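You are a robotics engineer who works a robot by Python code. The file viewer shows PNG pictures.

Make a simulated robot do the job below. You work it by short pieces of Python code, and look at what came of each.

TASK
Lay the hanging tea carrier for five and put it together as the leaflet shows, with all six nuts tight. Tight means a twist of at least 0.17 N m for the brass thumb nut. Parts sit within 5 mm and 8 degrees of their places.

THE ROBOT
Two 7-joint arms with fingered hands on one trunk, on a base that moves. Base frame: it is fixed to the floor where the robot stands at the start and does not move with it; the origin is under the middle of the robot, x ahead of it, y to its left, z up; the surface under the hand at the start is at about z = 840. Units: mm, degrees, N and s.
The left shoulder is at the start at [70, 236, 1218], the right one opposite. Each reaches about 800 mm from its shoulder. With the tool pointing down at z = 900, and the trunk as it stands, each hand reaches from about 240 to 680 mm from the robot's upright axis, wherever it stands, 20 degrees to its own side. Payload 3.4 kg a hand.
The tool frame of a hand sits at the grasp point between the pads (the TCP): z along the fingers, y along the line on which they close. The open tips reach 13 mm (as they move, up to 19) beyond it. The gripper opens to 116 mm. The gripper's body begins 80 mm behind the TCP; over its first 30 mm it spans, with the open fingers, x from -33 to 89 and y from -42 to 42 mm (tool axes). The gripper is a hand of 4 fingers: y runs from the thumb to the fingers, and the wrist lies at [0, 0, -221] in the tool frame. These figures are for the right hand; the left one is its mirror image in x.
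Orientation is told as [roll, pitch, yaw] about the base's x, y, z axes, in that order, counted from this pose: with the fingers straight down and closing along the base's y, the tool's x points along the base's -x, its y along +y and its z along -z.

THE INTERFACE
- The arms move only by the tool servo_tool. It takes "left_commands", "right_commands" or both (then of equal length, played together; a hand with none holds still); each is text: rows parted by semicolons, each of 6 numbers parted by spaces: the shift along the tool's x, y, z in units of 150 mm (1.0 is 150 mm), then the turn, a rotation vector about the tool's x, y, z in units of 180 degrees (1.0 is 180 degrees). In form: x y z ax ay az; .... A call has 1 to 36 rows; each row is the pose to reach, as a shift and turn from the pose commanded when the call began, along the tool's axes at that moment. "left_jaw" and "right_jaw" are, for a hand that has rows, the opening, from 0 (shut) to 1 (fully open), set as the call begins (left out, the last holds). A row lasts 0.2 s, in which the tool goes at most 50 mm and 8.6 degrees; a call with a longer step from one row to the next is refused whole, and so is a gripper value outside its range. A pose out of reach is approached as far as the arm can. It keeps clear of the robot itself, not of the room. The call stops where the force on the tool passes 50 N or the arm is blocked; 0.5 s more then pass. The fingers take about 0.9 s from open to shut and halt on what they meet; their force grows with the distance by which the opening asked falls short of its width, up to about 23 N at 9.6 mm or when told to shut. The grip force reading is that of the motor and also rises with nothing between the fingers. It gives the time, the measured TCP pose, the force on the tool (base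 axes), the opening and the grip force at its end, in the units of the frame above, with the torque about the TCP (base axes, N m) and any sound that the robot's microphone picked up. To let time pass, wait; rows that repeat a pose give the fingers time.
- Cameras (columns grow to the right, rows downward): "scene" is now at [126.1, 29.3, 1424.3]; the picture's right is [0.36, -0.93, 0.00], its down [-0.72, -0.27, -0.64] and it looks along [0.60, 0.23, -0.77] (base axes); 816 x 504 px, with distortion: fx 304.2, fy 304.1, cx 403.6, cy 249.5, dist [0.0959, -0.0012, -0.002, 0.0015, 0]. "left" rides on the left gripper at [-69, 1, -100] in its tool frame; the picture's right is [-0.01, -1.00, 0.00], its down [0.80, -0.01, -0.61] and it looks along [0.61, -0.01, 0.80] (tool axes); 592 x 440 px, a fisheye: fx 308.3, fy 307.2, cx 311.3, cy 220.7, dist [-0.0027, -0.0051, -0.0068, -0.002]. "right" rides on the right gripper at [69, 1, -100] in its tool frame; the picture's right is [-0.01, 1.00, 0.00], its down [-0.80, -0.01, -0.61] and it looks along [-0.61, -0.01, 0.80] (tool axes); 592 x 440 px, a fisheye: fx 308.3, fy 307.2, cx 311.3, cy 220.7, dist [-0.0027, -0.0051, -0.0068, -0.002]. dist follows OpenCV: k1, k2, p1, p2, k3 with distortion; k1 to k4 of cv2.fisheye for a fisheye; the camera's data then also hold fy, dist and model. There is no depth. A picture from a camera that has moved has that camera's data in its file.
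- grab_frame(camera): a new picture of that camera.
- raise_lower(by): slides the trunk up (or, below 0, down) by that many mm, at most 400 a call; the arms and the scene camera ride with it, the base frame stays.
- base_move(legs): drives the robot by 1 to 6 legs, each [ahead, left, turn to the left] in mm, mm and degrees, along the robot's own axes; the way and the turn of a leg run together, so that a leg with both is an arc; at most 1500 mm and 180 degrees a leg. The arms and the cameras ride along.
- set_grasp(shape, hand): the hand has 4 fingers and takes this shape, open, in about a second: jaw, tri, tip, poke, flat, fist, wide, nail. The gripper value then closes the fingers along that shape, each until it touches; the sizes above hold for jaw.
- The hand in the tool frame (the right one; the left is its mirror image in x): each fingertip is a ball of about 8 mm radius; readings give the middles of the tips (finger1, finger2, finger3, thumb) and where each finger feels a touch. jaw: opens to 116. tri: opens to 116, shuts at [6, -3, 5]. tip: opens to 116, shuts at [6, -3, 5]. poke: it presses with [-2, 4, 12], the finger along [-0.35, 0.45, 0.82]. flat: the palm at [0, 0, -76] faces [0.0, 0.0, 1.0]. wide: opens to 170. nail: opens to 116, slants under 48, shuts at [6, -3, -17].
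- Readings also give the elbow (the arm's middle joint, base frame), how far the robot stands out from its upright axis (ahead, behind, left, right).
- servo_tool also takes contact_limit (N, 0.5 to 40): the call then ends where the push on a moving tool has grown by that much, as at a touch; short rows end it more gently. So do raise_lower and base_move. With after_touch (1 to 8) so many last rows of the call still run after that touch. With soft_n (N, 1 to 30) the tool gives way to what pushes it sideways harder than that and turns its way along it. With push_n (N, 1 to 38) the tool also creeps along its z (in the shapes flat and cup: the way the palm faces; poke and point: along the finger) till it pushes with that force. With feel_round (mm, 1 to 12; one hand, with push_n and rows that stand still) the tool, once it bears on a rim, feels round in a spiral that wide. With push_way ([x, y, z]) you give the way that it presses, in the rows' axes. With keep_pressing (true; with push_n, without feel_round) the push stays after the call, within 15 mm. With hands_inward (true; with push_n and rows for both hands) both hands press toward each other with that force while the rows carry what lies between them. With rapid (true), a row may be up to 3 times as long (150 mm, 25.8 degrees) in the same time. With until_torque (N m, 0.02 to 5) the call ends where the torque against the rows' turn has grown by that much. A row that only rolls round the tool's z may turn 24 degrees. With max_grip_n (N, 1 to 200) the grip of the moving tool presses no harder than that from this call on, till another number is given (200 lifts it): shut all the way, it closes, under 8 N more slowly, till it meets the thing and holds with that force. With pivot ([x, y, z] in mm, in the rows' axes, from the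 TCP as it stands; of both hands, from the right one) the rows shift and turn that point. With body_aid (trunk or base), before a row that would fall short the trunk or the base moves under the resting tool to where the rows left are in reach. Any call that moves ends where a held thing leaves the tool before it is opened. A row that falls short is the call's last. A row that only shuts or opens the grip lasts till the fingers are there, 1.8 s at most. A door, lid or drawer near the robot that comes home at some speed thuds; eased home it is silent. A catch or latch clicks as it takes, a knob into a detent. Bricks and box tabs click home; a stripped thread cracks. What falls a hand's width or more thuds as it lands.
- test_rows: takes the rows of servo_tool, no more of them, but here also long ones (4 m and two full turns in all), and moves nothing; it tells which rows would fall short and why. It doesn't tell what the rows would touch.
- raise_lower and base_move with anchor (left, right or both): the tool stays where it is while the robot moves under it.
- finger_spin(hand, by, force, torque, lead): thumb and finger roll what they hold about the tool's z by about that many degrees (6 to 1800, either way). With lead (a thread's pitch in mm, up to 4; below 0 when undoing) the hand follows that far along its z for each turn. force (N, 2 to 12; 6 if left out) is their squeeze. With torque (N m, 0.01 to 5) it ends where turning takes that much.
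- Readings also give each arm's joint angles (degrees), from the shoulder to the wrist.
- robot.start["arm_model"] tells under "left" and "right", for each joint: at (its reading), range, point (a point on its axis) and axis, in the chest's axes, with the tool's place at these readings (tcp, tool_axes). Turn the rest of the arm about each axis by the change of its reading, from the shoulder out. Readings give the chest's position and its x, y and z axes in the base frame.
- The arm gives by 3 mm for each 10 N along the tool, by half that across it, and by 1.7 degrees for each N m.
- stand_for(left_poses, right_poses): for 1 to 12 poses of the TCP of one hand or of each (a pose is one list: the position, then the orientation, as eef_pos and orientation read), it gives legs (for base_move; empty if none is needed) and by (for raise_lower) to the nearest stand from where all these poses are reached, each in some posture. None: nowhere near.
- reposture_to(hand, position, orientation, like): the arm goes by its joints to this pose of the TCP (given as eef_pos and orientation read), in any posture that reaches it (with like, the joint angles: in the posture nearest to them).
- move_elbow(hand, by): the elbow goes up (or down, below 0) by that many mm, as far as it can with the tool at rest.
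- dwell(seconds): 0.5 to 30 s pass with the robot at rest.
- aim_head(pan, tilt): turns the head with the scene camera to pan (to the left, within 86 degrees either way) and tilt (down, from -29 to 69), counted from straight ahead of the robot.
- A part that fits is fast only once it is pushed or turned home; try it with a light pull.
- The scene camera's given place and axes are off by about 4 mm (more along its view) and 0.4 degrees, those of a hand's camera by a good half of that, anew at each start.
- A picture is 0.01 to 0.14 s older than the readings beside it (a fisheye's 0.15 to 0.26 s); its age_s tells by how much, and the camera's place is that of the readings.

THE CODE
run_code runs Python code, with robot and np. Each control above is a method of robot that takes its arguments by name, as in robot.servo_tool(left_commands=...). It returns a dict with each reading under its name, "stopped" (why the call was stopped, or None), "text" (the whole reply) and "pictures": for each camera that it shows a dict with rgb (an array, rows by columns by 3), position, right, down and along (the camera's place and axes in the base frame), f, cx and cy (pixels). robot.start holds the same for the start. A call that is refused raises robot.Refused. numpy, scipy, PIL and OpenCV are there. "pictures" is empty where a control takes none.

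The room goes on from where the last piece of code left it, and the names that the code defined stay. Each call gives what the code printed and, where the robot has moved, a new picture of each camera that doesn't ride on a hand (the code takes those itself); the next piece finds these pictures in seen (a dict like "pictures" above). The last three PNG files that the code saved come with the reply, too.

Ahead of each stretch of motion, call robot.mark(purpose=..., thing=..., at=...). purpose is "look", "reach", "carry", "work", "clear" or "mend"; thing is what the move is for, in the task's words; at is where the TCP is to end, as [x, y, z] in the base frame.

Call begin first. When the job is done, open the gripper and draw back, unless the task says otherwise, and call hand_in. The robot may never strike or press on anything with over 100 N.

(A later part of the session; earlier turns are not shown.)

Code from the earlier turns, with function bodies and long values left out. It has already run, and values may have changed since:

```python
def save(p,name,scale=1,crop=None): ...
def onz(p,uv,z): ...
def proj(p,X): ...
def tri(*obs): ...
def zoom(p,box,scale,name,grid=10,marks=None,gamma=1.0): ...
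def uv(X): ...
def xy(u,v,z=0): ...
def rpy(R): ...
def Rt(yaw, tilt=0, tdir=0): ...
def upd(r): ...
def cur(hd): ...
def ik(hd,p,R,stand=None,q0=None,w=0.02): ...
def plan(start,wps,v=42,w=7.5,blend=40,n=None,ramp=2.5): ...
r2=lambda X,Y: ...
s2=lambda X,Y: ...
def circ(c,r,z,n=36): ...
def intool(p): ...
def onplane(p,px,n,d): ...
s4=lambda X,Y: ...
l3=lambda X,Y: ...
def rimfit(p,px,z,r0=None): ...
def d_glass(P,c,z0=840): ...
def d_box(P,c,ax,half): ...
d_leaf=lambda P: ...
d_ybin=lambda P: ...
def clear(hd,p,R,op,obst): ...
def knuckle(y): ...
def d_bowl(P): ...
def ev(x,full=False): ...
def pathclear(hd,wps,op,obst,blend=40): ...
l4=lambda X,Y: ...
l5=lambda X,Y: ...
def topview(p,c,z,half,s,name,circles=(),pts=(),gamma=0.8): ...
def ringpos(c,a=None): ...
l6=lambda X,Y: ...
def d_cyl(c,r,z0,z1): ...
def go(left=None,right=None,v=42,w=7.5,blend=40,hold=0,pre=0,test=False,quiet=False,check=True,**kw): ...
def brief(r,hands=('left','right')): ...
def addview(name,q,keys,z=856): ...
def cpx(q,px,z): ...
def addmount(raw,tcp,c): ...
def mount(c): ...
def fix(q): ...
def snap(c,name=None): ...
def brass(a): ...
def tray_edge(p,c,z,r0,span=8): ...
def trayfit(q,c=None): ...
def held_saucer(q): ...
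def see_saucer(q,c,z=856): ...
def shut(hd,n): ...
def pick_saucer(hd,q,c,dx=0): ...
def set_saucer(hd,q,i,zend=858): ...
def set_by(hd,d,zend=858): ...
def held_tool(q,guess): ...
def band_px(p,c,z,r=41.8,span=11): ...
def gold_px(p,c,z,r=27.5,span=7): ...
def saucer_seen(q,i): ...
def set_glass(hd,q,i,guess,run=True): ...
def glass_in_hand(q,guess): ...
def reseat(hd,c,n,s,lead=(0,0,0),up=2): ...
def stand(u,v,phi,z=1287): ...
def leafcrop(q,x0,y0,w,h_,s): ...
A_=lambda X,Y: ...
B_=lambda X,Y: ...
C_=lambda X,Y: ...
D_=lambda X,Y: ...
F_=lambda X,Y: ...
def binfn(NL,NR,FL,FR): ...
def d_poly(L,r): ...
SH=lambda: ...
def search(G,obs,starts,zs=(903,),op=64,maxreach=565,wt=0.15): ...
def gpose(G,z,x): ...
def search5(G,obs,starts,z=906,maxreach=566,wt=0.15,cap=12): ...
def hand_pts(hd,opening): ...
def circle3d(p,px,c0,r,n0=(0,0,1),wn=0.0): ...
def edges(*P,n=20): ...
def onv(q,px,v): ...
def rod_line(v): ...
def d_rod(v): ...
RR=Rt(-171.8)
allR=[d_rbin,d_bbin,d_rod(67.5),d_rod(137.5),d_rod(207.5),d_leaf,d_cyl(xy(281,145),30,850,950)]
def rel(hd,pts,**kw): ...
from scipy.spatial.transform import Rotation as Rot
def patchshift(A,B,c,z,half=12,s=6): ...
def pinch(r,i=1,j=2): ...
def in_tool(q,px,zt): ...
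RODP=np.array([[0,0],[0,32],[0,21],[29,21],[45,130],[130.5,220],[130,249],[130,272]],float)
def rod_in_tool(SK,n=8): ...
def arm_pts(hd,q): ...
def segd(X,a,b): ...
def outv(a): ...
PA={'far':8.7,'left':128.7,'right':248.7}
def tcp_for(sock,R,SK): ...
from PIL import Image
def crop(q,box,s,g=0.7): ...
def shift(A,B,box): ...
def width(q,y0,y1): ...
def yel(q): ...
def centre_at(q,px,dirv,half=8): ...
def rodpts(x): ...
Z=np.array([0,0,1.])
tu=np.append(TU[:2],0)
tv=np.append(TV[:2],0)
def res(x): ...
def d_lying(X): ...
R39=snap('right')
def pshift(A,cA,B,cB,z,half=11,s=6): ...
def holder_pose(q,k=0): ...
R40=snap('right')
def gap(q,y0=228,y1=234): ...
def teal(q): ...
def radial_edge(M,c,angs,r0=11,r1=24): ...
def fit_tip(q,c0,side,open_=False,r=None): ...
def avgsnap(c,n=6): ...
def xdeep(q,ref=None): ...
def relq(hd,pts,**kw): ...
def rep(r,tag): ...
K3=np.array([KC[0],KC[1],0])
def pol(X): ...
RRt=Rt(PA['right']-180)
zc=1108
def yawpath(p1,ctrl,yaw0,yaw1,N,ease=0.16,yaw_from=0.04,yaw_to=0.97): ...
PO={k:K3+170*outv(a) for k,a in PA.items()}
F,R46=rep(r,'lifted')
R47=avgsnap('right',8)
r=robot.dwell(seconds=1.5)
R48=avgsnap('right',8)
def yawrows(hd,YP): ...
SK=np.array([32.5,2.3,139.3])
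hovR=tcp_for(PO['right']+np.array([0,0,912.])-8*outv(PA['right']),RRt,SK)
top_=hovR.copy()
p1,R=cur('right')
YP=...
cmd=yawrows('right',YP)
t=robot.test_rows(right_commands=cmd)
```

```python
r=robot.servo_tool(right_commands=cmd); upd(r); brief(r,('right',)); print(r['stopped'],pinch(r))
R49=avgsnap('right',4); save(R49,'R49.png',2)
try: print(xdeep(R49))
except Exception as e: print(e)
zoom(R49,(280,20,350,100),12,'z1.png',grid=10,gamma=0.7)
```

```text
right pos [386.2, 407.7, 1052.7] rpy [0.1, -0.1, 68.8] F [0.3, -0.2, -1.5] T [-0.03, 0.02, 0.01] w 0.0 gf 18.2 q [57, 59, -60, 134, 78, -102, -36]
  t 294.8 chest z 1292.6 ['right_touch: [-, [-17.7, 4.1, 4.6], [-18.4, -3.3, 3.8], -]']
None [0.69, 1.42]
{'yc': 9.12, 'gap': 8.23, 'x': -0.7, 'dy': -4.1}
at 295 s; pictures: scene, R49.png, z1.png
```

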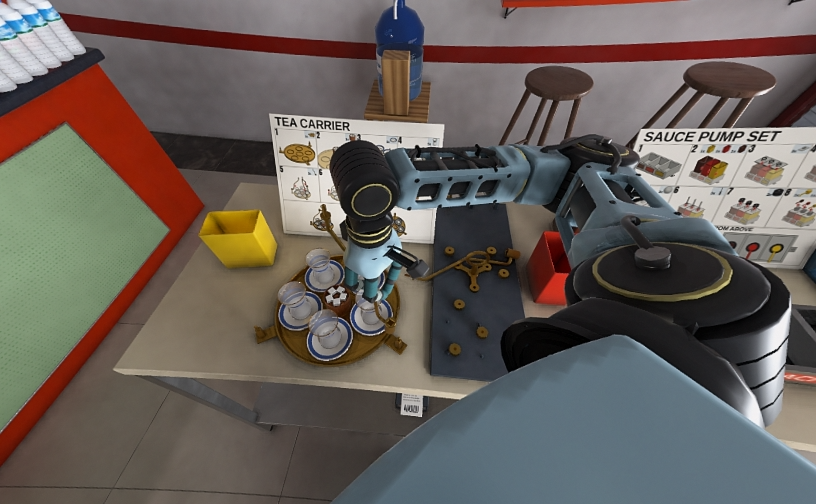

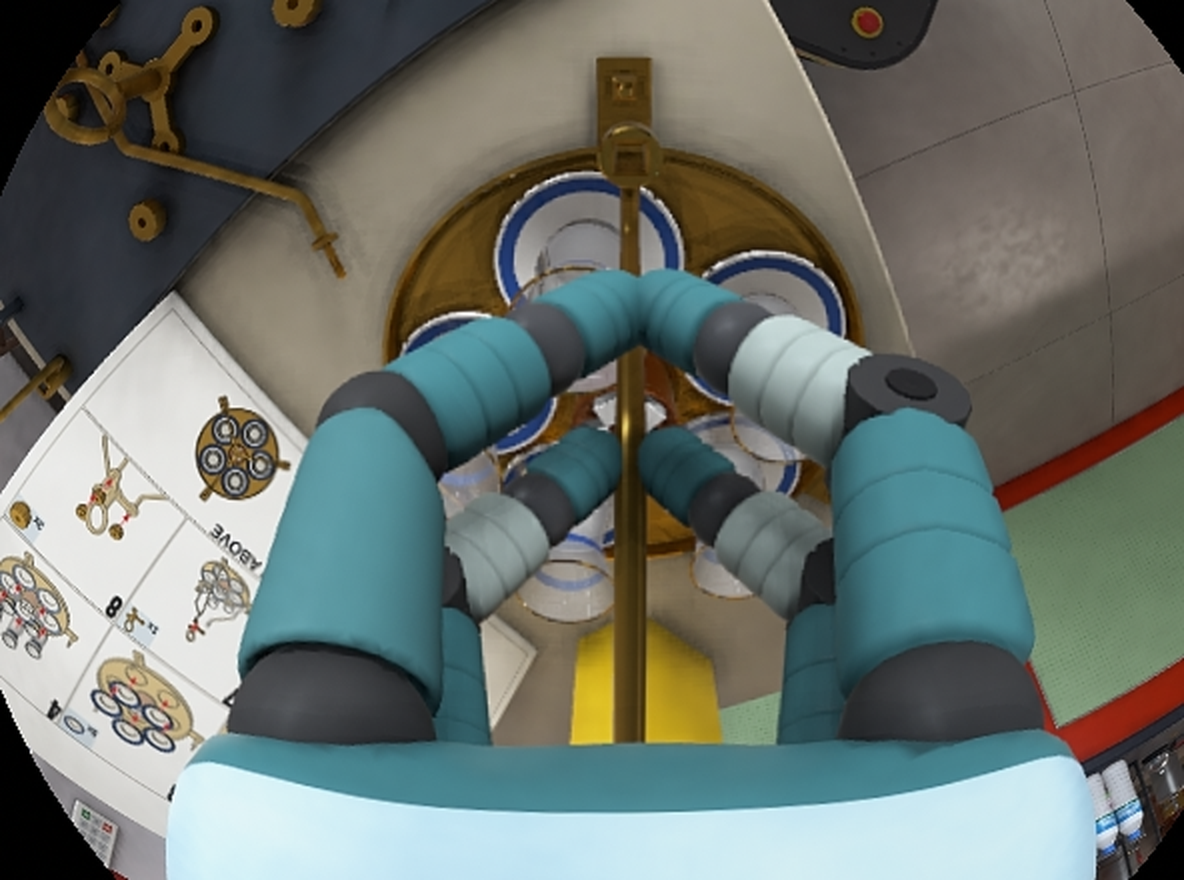

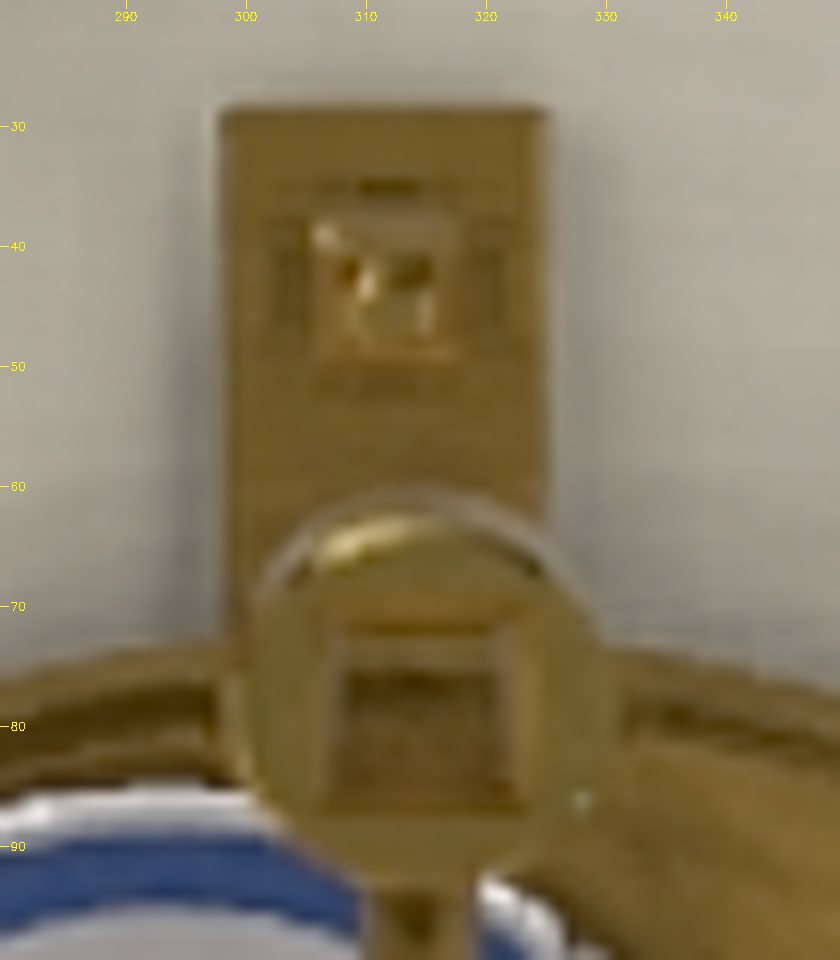

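```python
PIN=np.array([-19,0.5,4.6])
def sock_from(q,px,L=115.3):
    # socket top centre: on the pixel's ray, at the known distance from the pinch
    zs=np.linspace(95,120,251); P=np.array([in_tool(q,px,z) for z in (95,120)]); X=P[0]+(P[1]-P[0])*((zs-95)/25)[:,None]
    k=np.argmin(abs(np.hypot(X[:,0]-PIN[0],X[:,2]-PIN[2])-L)); T=X[k]
    tilt=27.75-np.degrees(np.arctan2(T[0]-PIN[0],T[2]-PIN[2]))
    B=T+31*np.array([-np.sin(np.radians(tilt)),0,np.cos(np.radians(tilt))])
    return T,B,tilt
T,B,tilt=sock_from(R49,(314.3,78.3)); p,R=cur('right')
post=in_tool(R49,(311.8,43.6),p[2]-878+1); stud=in_tool(R49,(312,45.8),p[2]-892+1)
a=in_tool(R49,(311.5,28.2),p[2]-846+1); b=in_tool(R49,(311.8,62),p[2]-846+1)
print(T,B,tilt,'post',post,'stud',stud,'tab end',a,'tab dir',np.degrees(np.arctan2(a[1]-b[1],a[0]-b[0])), pol(p+R@post))
th=tilt+0.6
Ry=Rot.from_euler('y',th,degrees=True).as_matrix(); print(Ry@(B-PIN)+PIN)
goal=np.array([(post[0]+stud[0])/2,(post[1]+stud[1])/2,p[2]-897.])
d=goal-Ry@B; print(d)
pts=[tuple(list(d*np.array([f,f,g]))+[0,th*f,0]) for f,g in [(0.12,0.05),(0.45,0.25),(0.82,0.6),(1,0.92),(1,1)]]
r=rel('right',pts); print(pinch(r))
R50=avgsnap('right',4); print(gap(R50))
zoom(R50,(280,35,350,115),12,'z1.png',grid=10,gamma=0.7)
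S8=snap('scene'); zoom(S8,(365,300,425,365),15,'z2.png',grid=10,gamma=0.7)
```

```text
[ 27.4   2.7 110.2] [ 25.2   2.7 141.1] 4.045080416188821 post [ 46.8   1.5 175.7] stud [ 46.    1.6 161.7] tab end [ 60.    1.5 207.7] tab dir 0.04654145532388434 (175.0, 248.9)
[ 36.1   2.7 137.1]
[ 9.8 -1.1 17.1]
right pos [382.1, 396.4, 1036.0] rpy [-0.2, 4.9, 68.9] F [0.3, 0.7, -2.1] T [0.01, 0.01, 0.01] w 0.0 gf 17.6 q [56, 58, -62, 131, 79, -103, -37]
  t 296.1 chest z 1292.6 ['right_touch: [-, [-17.1, 4.2, 3.8], [-18.7, -2.8, 4.0], -]']
[1.69, 1.07]
8.33
at 296 s; pictures: scene, z1.png, z2.png
```

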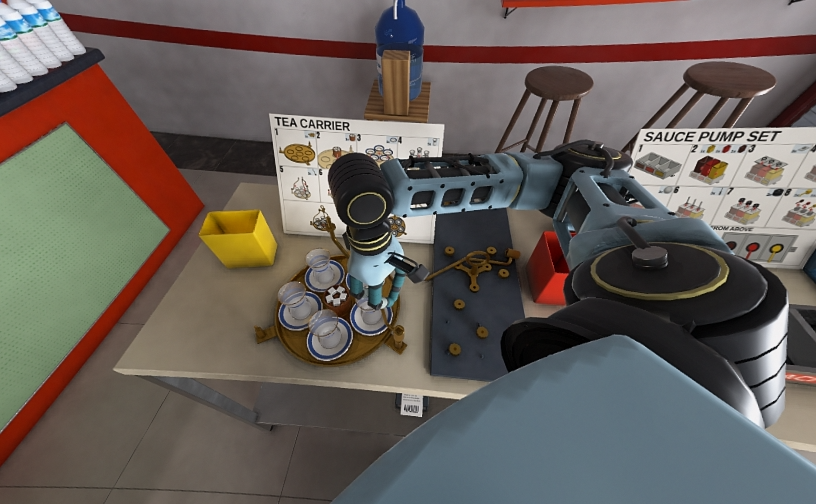

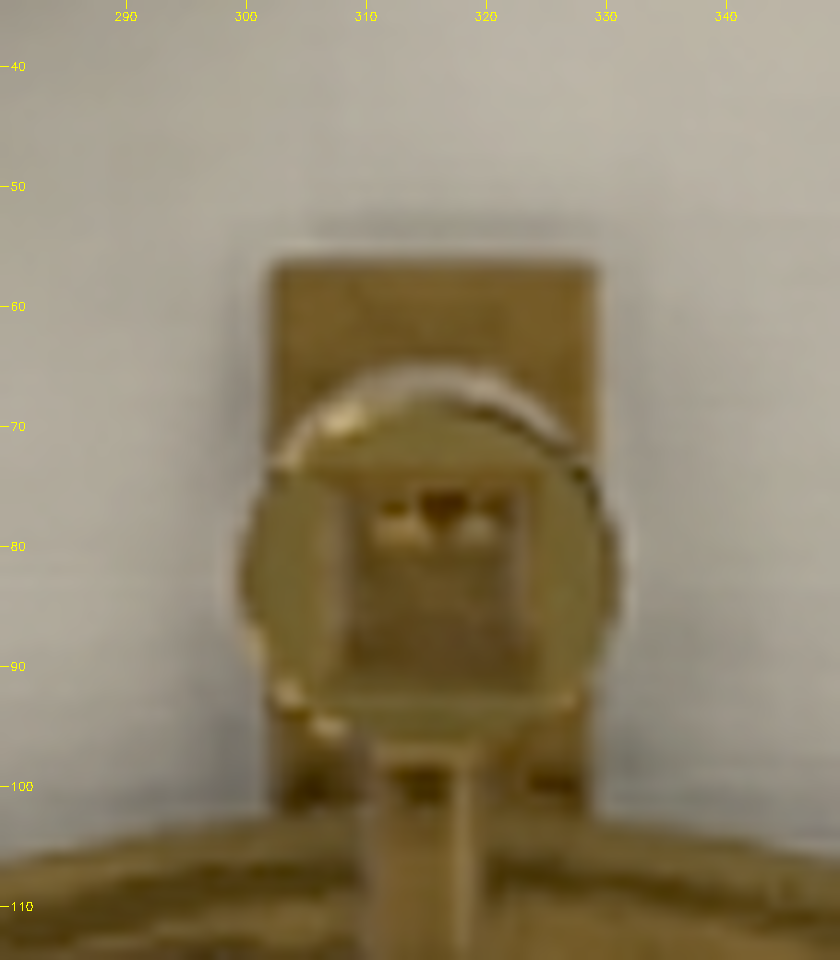

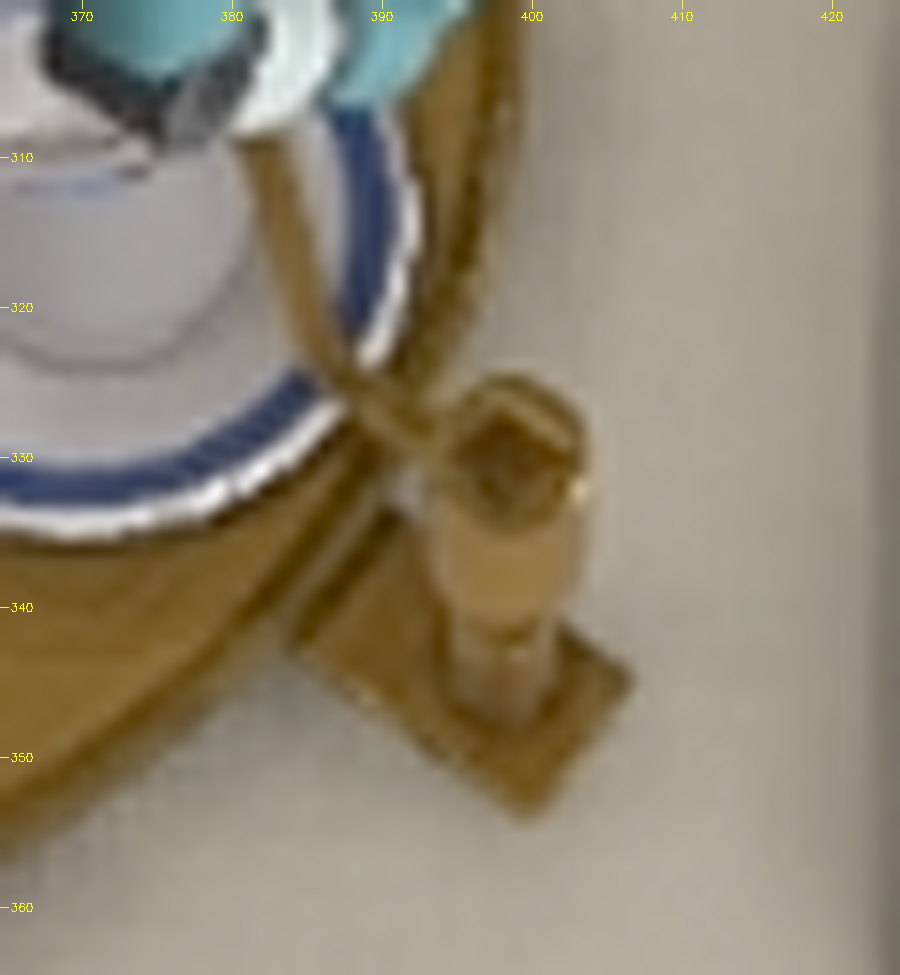

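```python
def align(q,spx,tabpx,ang,dz=1):
    p,R=q['tcp']; T,B,tilt=sock_from(q,spx); Bw=p+R@B; Tw=p+R@T; Pw=p+R@PIN
    o=outv(ang); t=outv(ang+90); post=onz(q,tabpx,846-dz)-13.4*o
    print('tilt in hand %.1f'%tilt,'world tilt %.1f'%(np.degrees(np.arctan2((Tw-Bw)@o,(Tw-Bw)[2]))),'socket bottom off (out,tan,z) %.1f %.1f %.1f'%((Bw-post)@o,(Bw-post)@t,Bw[2]),'pinch off %.1f %.1f'%((Pw-post)@o,(Pw-post)@t),pol(post))
    return post,Bw,Pw
post,Bw,Pw=align(R50,(315.3,82.7),(315.8,56),PA['right'])
print(align(R49,(314.3,78.3),(311.5,28.2),PA['right']))
print('stud px',proj(R50,np.array([post[0],post[1],891])),'bottom px',proj(R50,Bw),'scene',proj(S8,Bw),proj(S8,np.array([post[0],post[1],892])),proj(S8,np.array([post[0],post[1],846])))
```

```text
tilt in hand 5.9 world tilt 1.0 socket bottom off (out,tan,z) -3.5 1.6 895.8 pinch off -54.8 3.8 (176.8, 248.2)
tilt in hand 4.0 world tilt 4.1 socket bottom off (out,tan,z) -21.3 -1.1 911.5 pinch off -65.2 1.3 (174.8, 248.9)
(array([367.7, 365.3, 845. ]), array([374.4, 385.5, 911.5]), array([ 392.6,  425.6, 1048.1]))
stud px [[316.6  74. ]] bottom px [[314.7  78.8]] scene [[398.6 336.5]] [[399.6 338.8]] [[399.8 347.2]]
at 296 s; pictures: none, as the robot has not moved
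```

```python
def relw(hd,ang,pts,**kw):
    p,R=cur(hd); o=outv(ang); t=outv(ang+90)
    return relq(hd,[tuple(R.T@(a*o+b*t+np.array([0,0,c]))) for a,b,c in pts],**kw)
r=relw('right',PA['right'],[(2.8,-0.9,0),(4.6,-1.5,-1),(4.9,-1.5,-4),(4.9,-1.5,-7.5),(4.9,-1.5,-10)],contact_limit=3)
brief(r,('right',)); print(r['stopped'],pinch(r))
R51=avgsnap('right',4); print(gap(R51))
zoom(R51,(280,35,350,115),12,'z1.png',grid=10,gamma=0.7)
S8=snap('scene'); zoom(S8,(365,300,425,365),15,'z2.png',grid=10,gamma=0.7)
```

```text
right pos [380.4, 392.8, 1024.5] rpy [-0.2, 4.8, 68.9] F [-0.5, -0.3, -0.5] T [-0.01, 0.02, -0.02] w 0.0 gf 18.3 q [54, 58, -63, 132, 77, -102, -36]
  t 297.5 chest z 1292.6 ['right_touch: [-, [-18.0, 4.1, 4.5], [-18.2, -2.1, 3.6], -]']
None [0.56, 1.71]
8.39
at 298 s; pictures: scene, z1.png, z2.png
```

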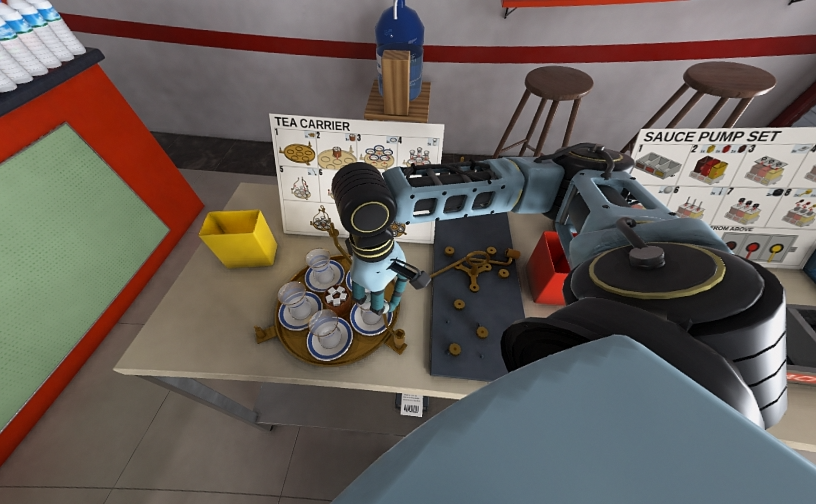

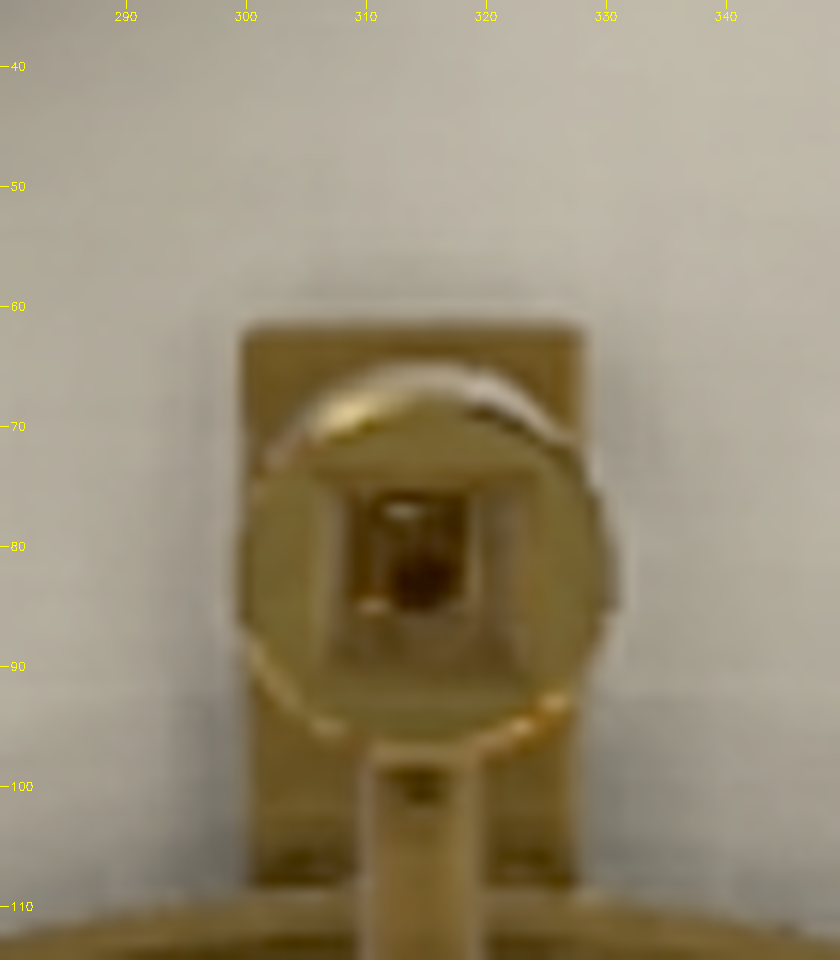

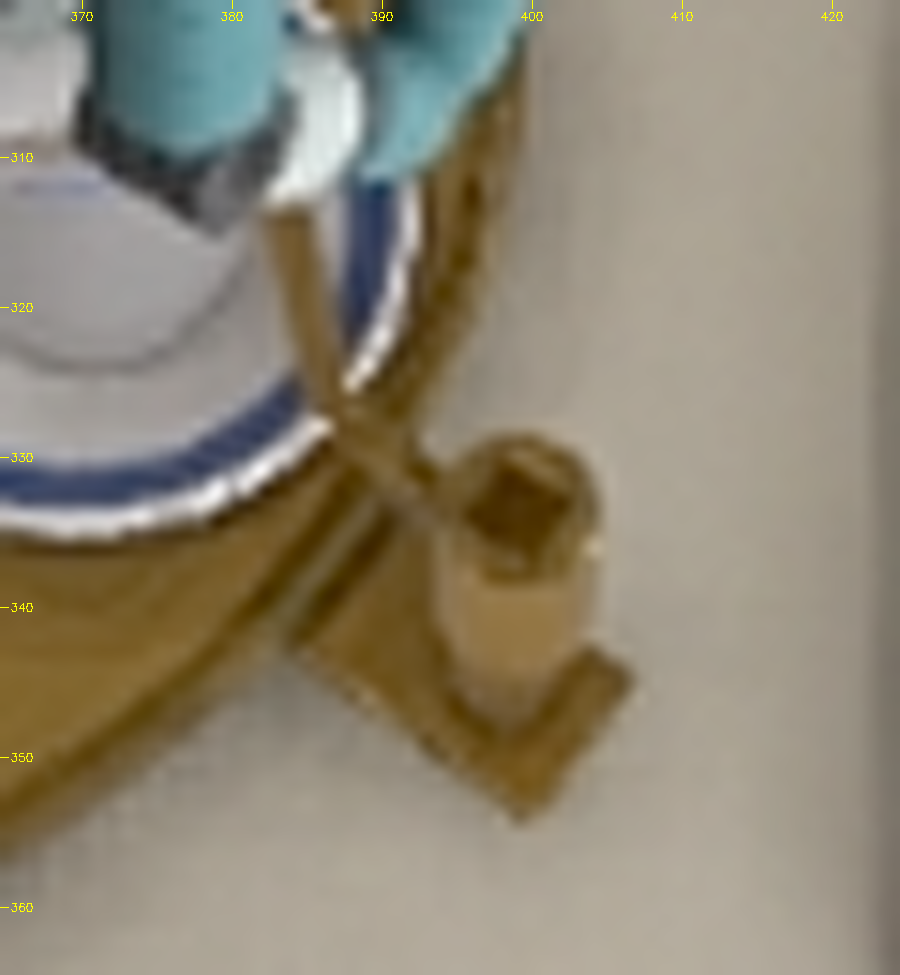

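```python
post,Bw,Pw=align(R51,(315.0,82.3),(314.0,61.5),PA['right'])
print('stud px',proj(R51,np.array([post[0],post[1],891])),'post top',proj(R51,np.array([post[0],post[1],877])),'bottom px',proj(R51,Bw),'scene',proj(S8,Bw),proj(S8,np.array([post[0],post[1],892])))
zoom(R51,(298,62,332,100),25,'z1.png',grid=5,gamma=0.55)
```

```text
tilt in hand 5.8 world tilt 1.0 socket bottom off (out,tan,z) 1.8 -0.0 884.4 pinch off -49.6 2.1 (175.6, 248.7)
stud px [[314.5  81.5]] post top [[314.4  79.5]] bottom px [[314.4  78.4]] scene [[400.2 339.9]] [[399.5 337.9]]
at 298 s; pictures: z1.png
```

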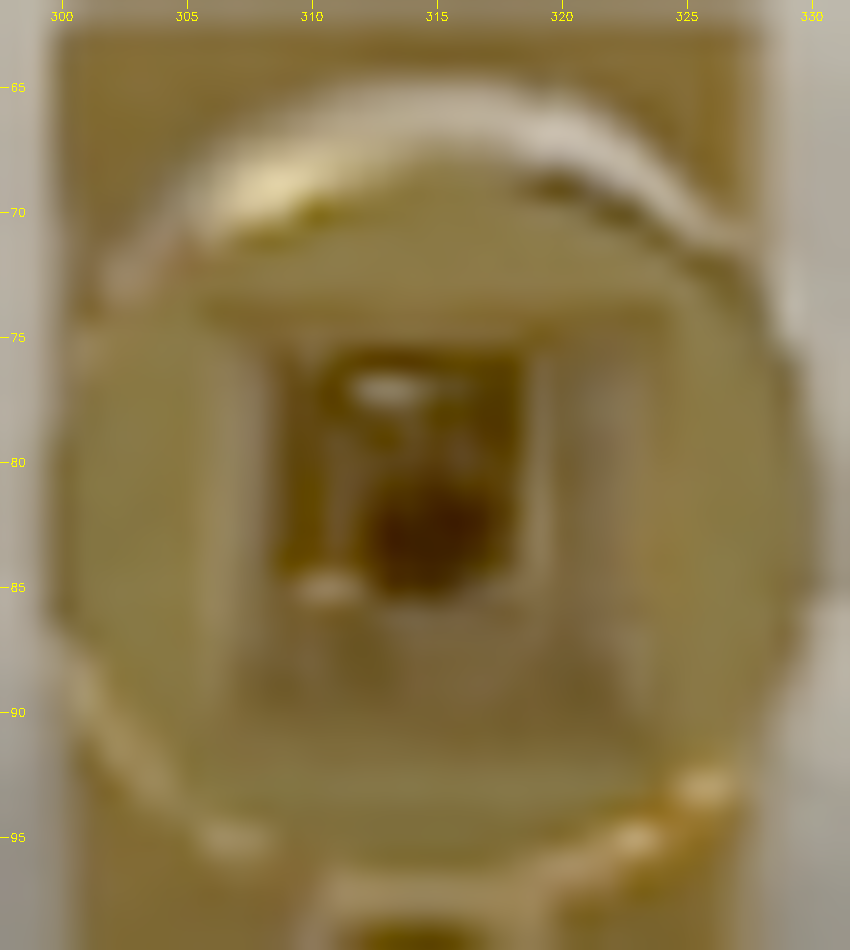

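```python
r=relw('right',PA['right'],[(-1.3,0,-0.5),(-1.7,0,-3),(-1.7,0,-5.5),(-1.7,0,-8),(-1.9,-0.2,-11),(-2.4,-0.6,-15),(-3,-1,-20),(-3.4,-1.4,-25),(-3.6,-1.5,-30),(-3.6,-1.5,-33),(-3.6,-1.5,-35),(-3.6,-1.5,-35),(-3.6,-1.5,-35)],contact_limit=2.5)
brief(r,('right',)); print(r['stopped'],pinch(r),r.get('right_mean force'))
R52=avgsnap('right',2); print(gap(R52))
zoom(R52,(280,35,350,115),12,'z1.png',grid=10,gamma=0.7)
S8=snap('scene'); zoom(S8,(365,300,425,365),15,'z2.png',grid=10,gamma=0.7)
```

```text
right pos [379.5, 397.1, 988.5] rpy [-0.2, 4.8, 69.0] F [0.4, 0.2, -1.4] T [0.01, -0.02, -0.01] w 0.0 gf 18.2 q [51, 57, -66, 129, 72, -98, -38]
  t 300.4 chest z 1292.6 ['right_touch: [-, [-18.3, 4.6, 4.6], [-18.0, -2.7, 4.3], -]']
None [0.27, 1.35] [0.28, 0.2, -1.07]
8.75
at 300 s; pictures: scene, z1.png, z2.png
```

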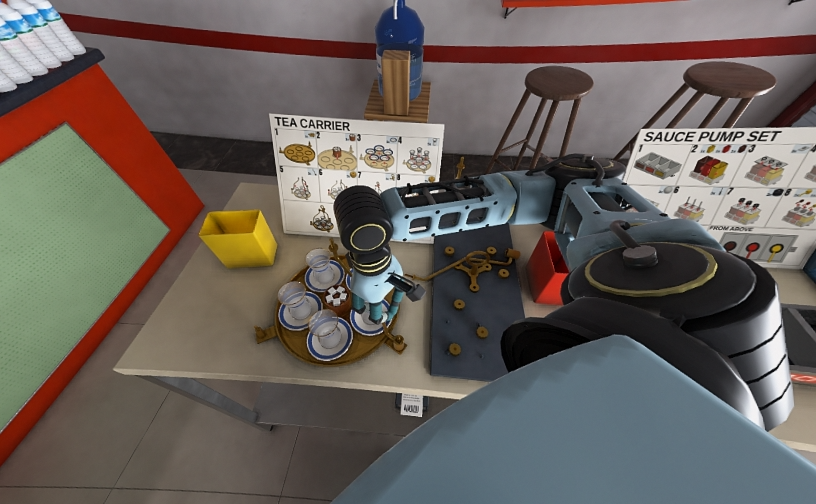

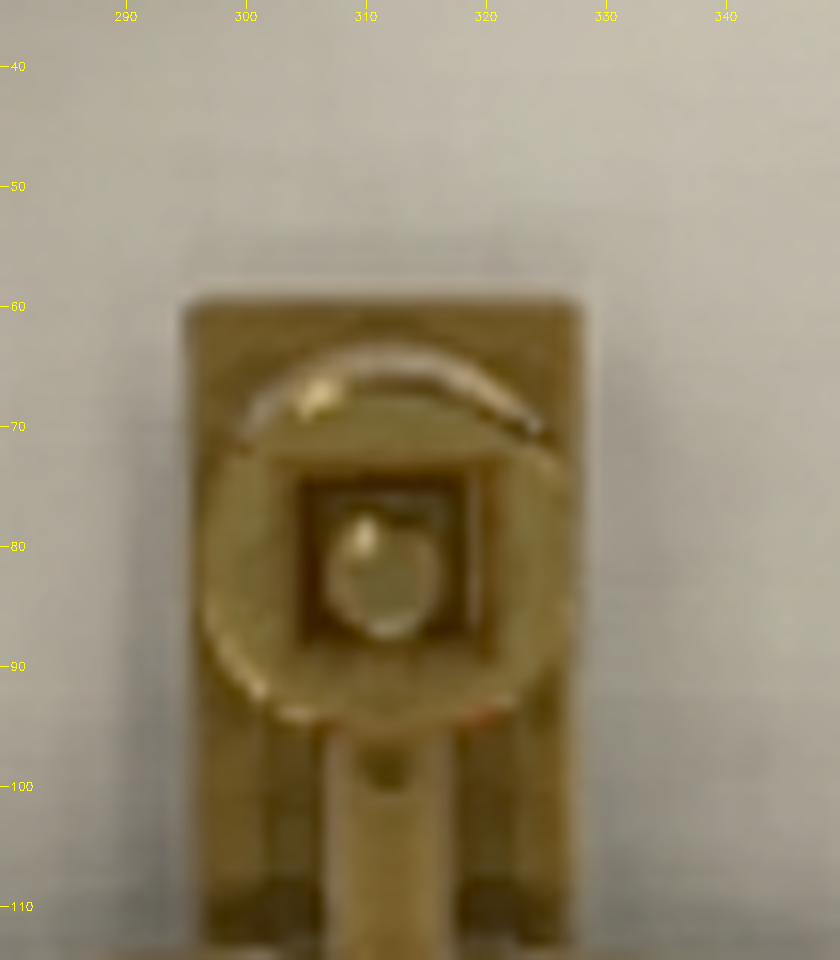

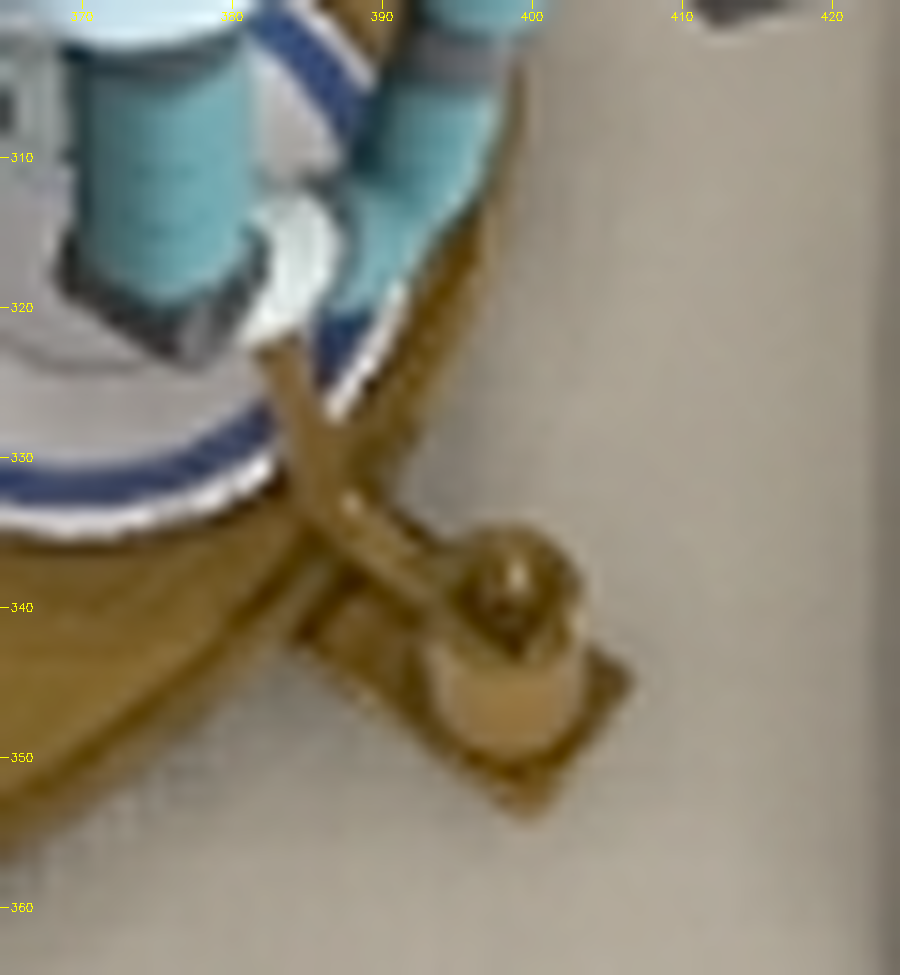

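```python
r=relw('right',PA['right'],[(0,0,-0.8*k) for k in range(1,11)],contact_limit=1.8)
brief(r,('right',)); print(r['stopped'],pinch(r),r.get('right_mean force'))
R53=avgsnap('right',2); print(gap(R53))
zoom(R53,(280,35,350,115),12,'z1.png',grid=10,gamma=0.7)
S8=snap('scene'); zoom(S8,(365,300,425,365),15,'z2.png',grid=10,gamma=0.7)
```

```text
right pos [379.6, 397.3, 985.7] rpy [-0.3, 4.7, 68.9] F [-0.2, 0.2, 0.2] T [0.03, -0.03, -0.03] w 0.0 gf 18.2 q [50, 57, -66, 129, 71, -98, -38]
  t 302.1 chest z 1292.6 ['right_touch: [-, [-17.9, 4.7, 4.4], [-18.3, -3.3, 3.6], -]', "stopped in row 6 (right hand): the force on the tool changed by as much as was asked; the commanded pose now lies on the row's line, as far along as the tool got"]
stopped in row 6 (right hand): the force on the tool changed by as much as was asked; the commanded pose now lies on the row's line, as far along as the tool got [0.5, 1.64] None
8.79
at 302 s; pictures: scene, z1.png, z2.png
```

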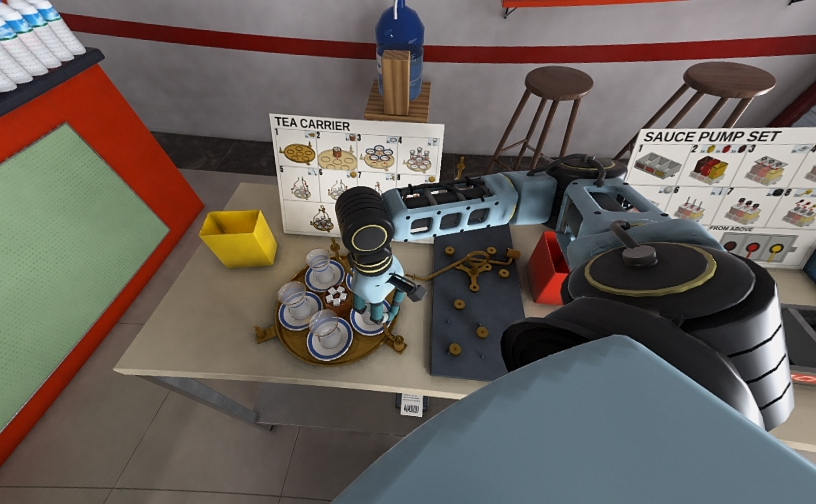

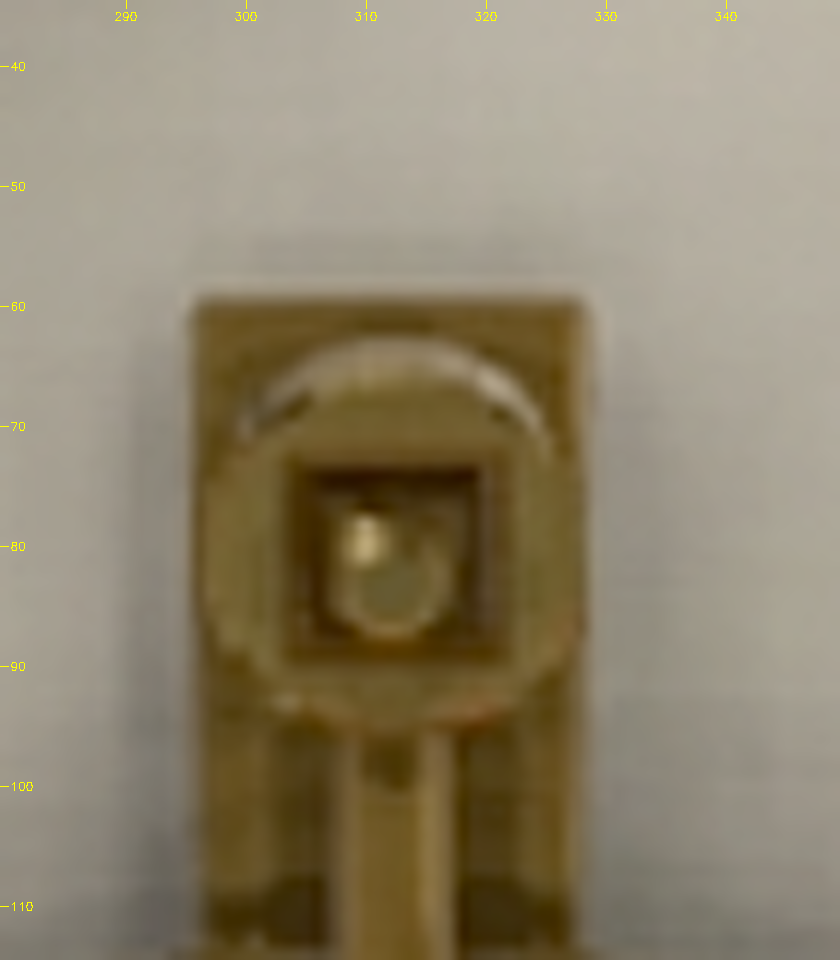

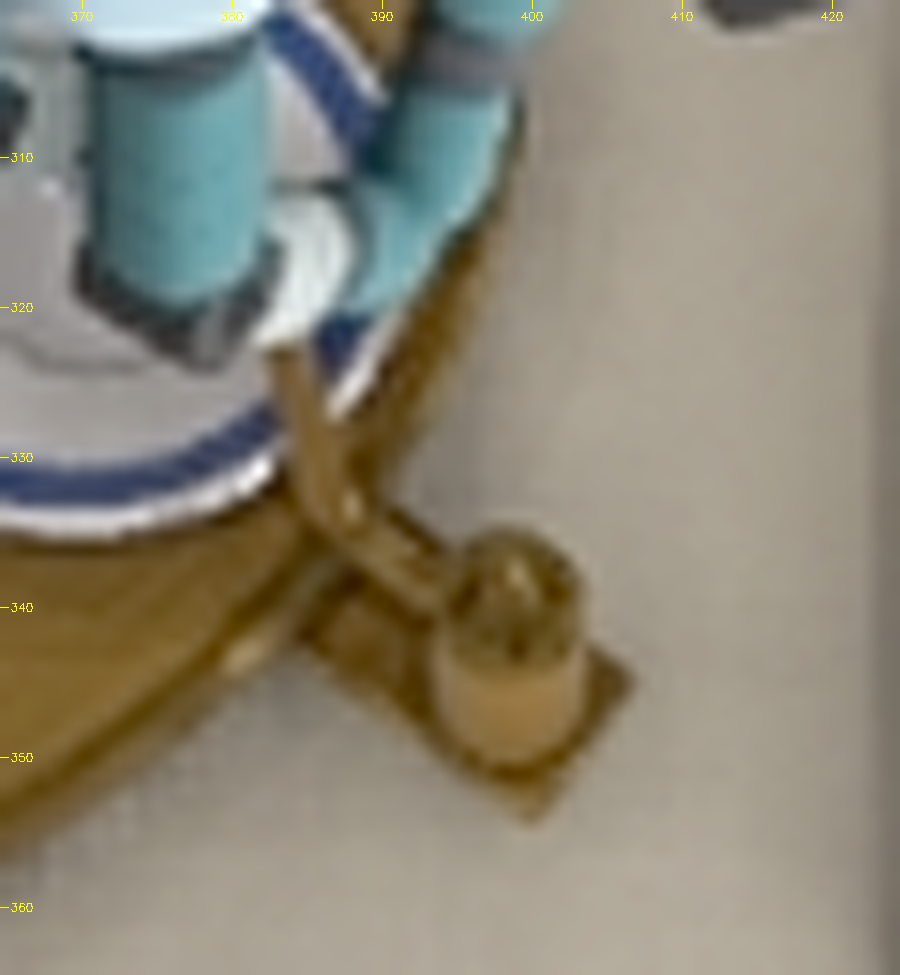

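```python
dH=-0.713*tu+0.701*Z; nH=0.701*tu+0.713*Z
def grasp_r1(phi,v=207.0,along=-2.0):
    tcp0=xy(490.1,v+0.5,988.6)+along*dH; A=tcp0+RR@PIN+1.45*nH
    for sg in (1,-1):
        Q=Rot.from_rotvec(sg*np.radians(phi)*dH).as_matrix(); R=Q@RR
        if (-R[:,2])@tv<0: return A+Q@(tcp0-A),R,Q
def d_inst(k):
    o=outv(PA[k]); base=K3+175*o+np.array([0,0,845.]); c,s=np.cos(np.radians(2)),np.sin(np.radians(2))
    L=[base-o*(a*c+b*s)+Z*(b*c-a*s) for a,b in RODP]
    return lambda X: np.minimum(np.min([segd(X,L[i],L[i+1]) for i in range(2,len(L)-1)],axis=0)-3.5, np.minimum(segd(X,L[0],L[1]),np.linalg.norm(X-L[6],axis=1))-10.5)
for phi in (15,20,25,30):
    t,R,Q=grasp_r1(phi); q,e=ik('right',t,R,None,np.array([55,65,-48,49,73,-88,115.]))
    print(phi,np.round(uv(t),1),np.round(rpy(R),1),np.round(q),round(e,2),[round(float(clear('right',t+dz*Z+du*tu,R,op,[allR[5]])[0]),1) for dz,du,op in [(0,0,18),(0,0,0),(3,5,0),(20,5,0),(45,5,0),(80,0,0),(30,0,24)]])
print('leaflet edge',[np.round(uv(tri((R39,a),(R40,b))[0]),1) for a,b in []])
zoom(R40,(120,0,260,230),4,'z1.png',grid=10,gamma=0.8)
```

```text
15 [491.3 203.6 986.9] [-10.6  -1.  177.7] [ 55.  60. -44.  47.  77. -83. 126.] 0.0 [1.8, 5.3, 4.0, 9.9, 9.1, 18.6, 2.1]
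20 [491.  202.3 986.7] [-14.1  -1.7 174.3] [ 52.  62. -42.  50.  81. -81. 129.] 0.01 [3.9, 7.9, 6.8, 11.8, 14.6, 22.4, 8.0]
25 [490.7 201.1 986.3] [-17.6  -2.7 170.9] [ 48.  65. -41.  52.  85. -78. 131.] 0.01 [6.8, 10.8, 10.0, 14.3, 20.2, 26.8, 14.0]
30 [490.3 199.9 985.9] [-20.9  -3.8 167.6] [ 44.  67. -39.  54.  90. -74. 134.] 0.01 [10.1, 14.1, 13.4, 17.1, 25.9, 31.6, 16.2]
leaflet edge []
at 302 s; pictures: z1.png
```

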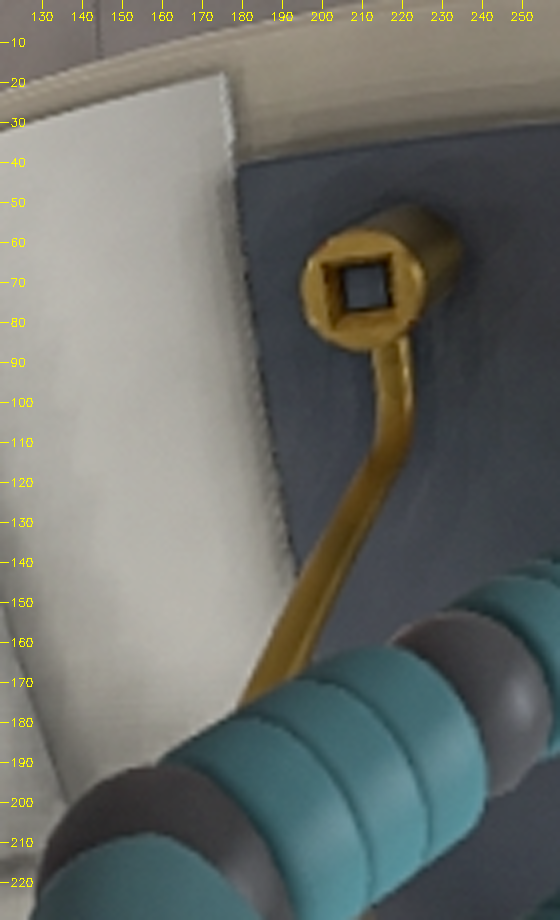

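```python
from scipy.spatial.transform import Slerp
def urows(start,poses):
    p,R=start; out=[]; prev=np.zeros(3)
    for a,Ra in poses:
        rv=Rot.from_matrix(R.T@Ra).as_rotvec(); n=np.linalg.norm(rv)
        if n>1e-6:
            alt=rv*(1-2*np.pi/n)
            if np.linalg.norm(alt-prev)<np.linalg.norm(rv-prev): rv=alt
        prev=rv; out.append(' '.join('%.5f'%v for v in list(R.T@(a-p)/150.)+list(rv/np.pi)))
    return '; '.join(out)
def gou(hd,wps,v=42,w=7.8,pre=0,hold=0,test=False,**kw):
    st=cur(hd); pl=[st]*pre+plan(st,wps,v=v,w=w); pl=pl+[pl[-1]]*hold
    assert len(pl)<=36,len(pl)
    c=urows(st,pl); t=robot.test_rows(**{hd+'_commands':c})
    if test or not t['text'].startswith('every row'):
        print(len(pl),t['text'][:500])
        if not test: raise RuntimeError('short')
        return pl
    r=robot.servo_tool(**{hd+'_commands':c},**kw); upd(r); brief(r,(hd,)); return r
t1,R1,Q1=grasp_r1(24); hv1=t1-45*R1[:,2]
p,R=cur('right'); oR=outv(PA['right'])
robot.mark(purpose='clear',thing='second rod',at=[float(x) for x in p+np.array([0,0,100.])+15*oR])
OBS4=[allR[0],allR[1],allR[4],allR[5],allR[6],d_inst('right')]
w1=[(p+35*Z+6*oR,R,20),(xy(125,290,1120),Rt(35))]
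print(pathclear('right',w1,24,OBS4))
r=gou('right',w1,pre=2,right_jaw=24/116)
w2=[(xy(230,200,1160),Rt(-50),60),(xy(370,140,1165),Rt(-135),60),(t1-150*R1[:,2],R1,40),(hv1,R1)]
print(pathclear('right',w2,24,OBS4))
pl=gou('right',w2,w=8.2,test=True)
```

```text
[295.8 441.3 216.7 269.8 191.4   8.5]
right pos [410.9, 350.8, 1119.8] rpy [0.5, 0.1, 34.7] F [0.4, 0.6, 0.7] T [0.01, 0.01, 0.01] w 25.0 gf 0.0 q [59, 74, -47, 140, 95, -104, -7]
  t 306.0 chest z 1292.6 []
[188.7 223.7  26.3  26.8 164.2  93.5]
33 every row is in reach
right fingertips at the last pose, as now bent (base frame): [[803.0, 285.0, 1020.0], [766.0, 291.0, 1021.0], [771.0, 328.0, 1033.0], [809.0, 323.0, 1032.0]]
at 306 s; pictures: scene
```

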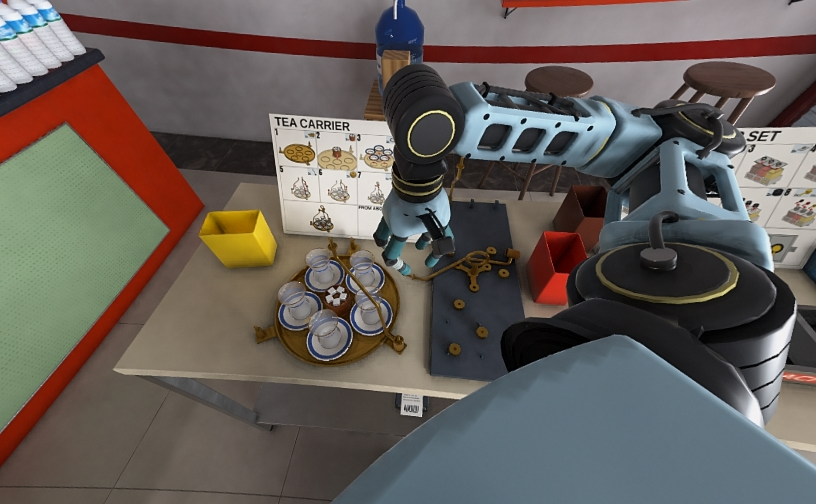

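```python
robot.mark(purpose='reach',thing='third rod',at=[float(x) for x in t1])
r=gou('right',w2,w=8.2)
R54=avgsnap('right',3); save(R54,'R54.png',2)
A=t1+R1@PIN+1.45*(Q1@nH)
L1=rod_line(207.0)
zoom(R54,(230,20,400,300),4,'z1.png',grid=10,gamma=0.7,marks=[proj(R54,x) for x in [xy(527,205.8,883),L1[2],A,L1[2]+40*dH,L1[2]+60*dH]])
```

```text
right pos [789.1, 305.7, 1030.7] rpy [-16.6, -2.2, 171.8] F [-0.4, -0.1, 0.2] T [0.03, 0.0, 0.01] w 25.0 gf 0.2 q [52, 69, -42, 56, 86, -82, 133]
  t 313.7 chest z 1293.9 []
at 314 s; pictures: scene, R54.png, z1.png
```

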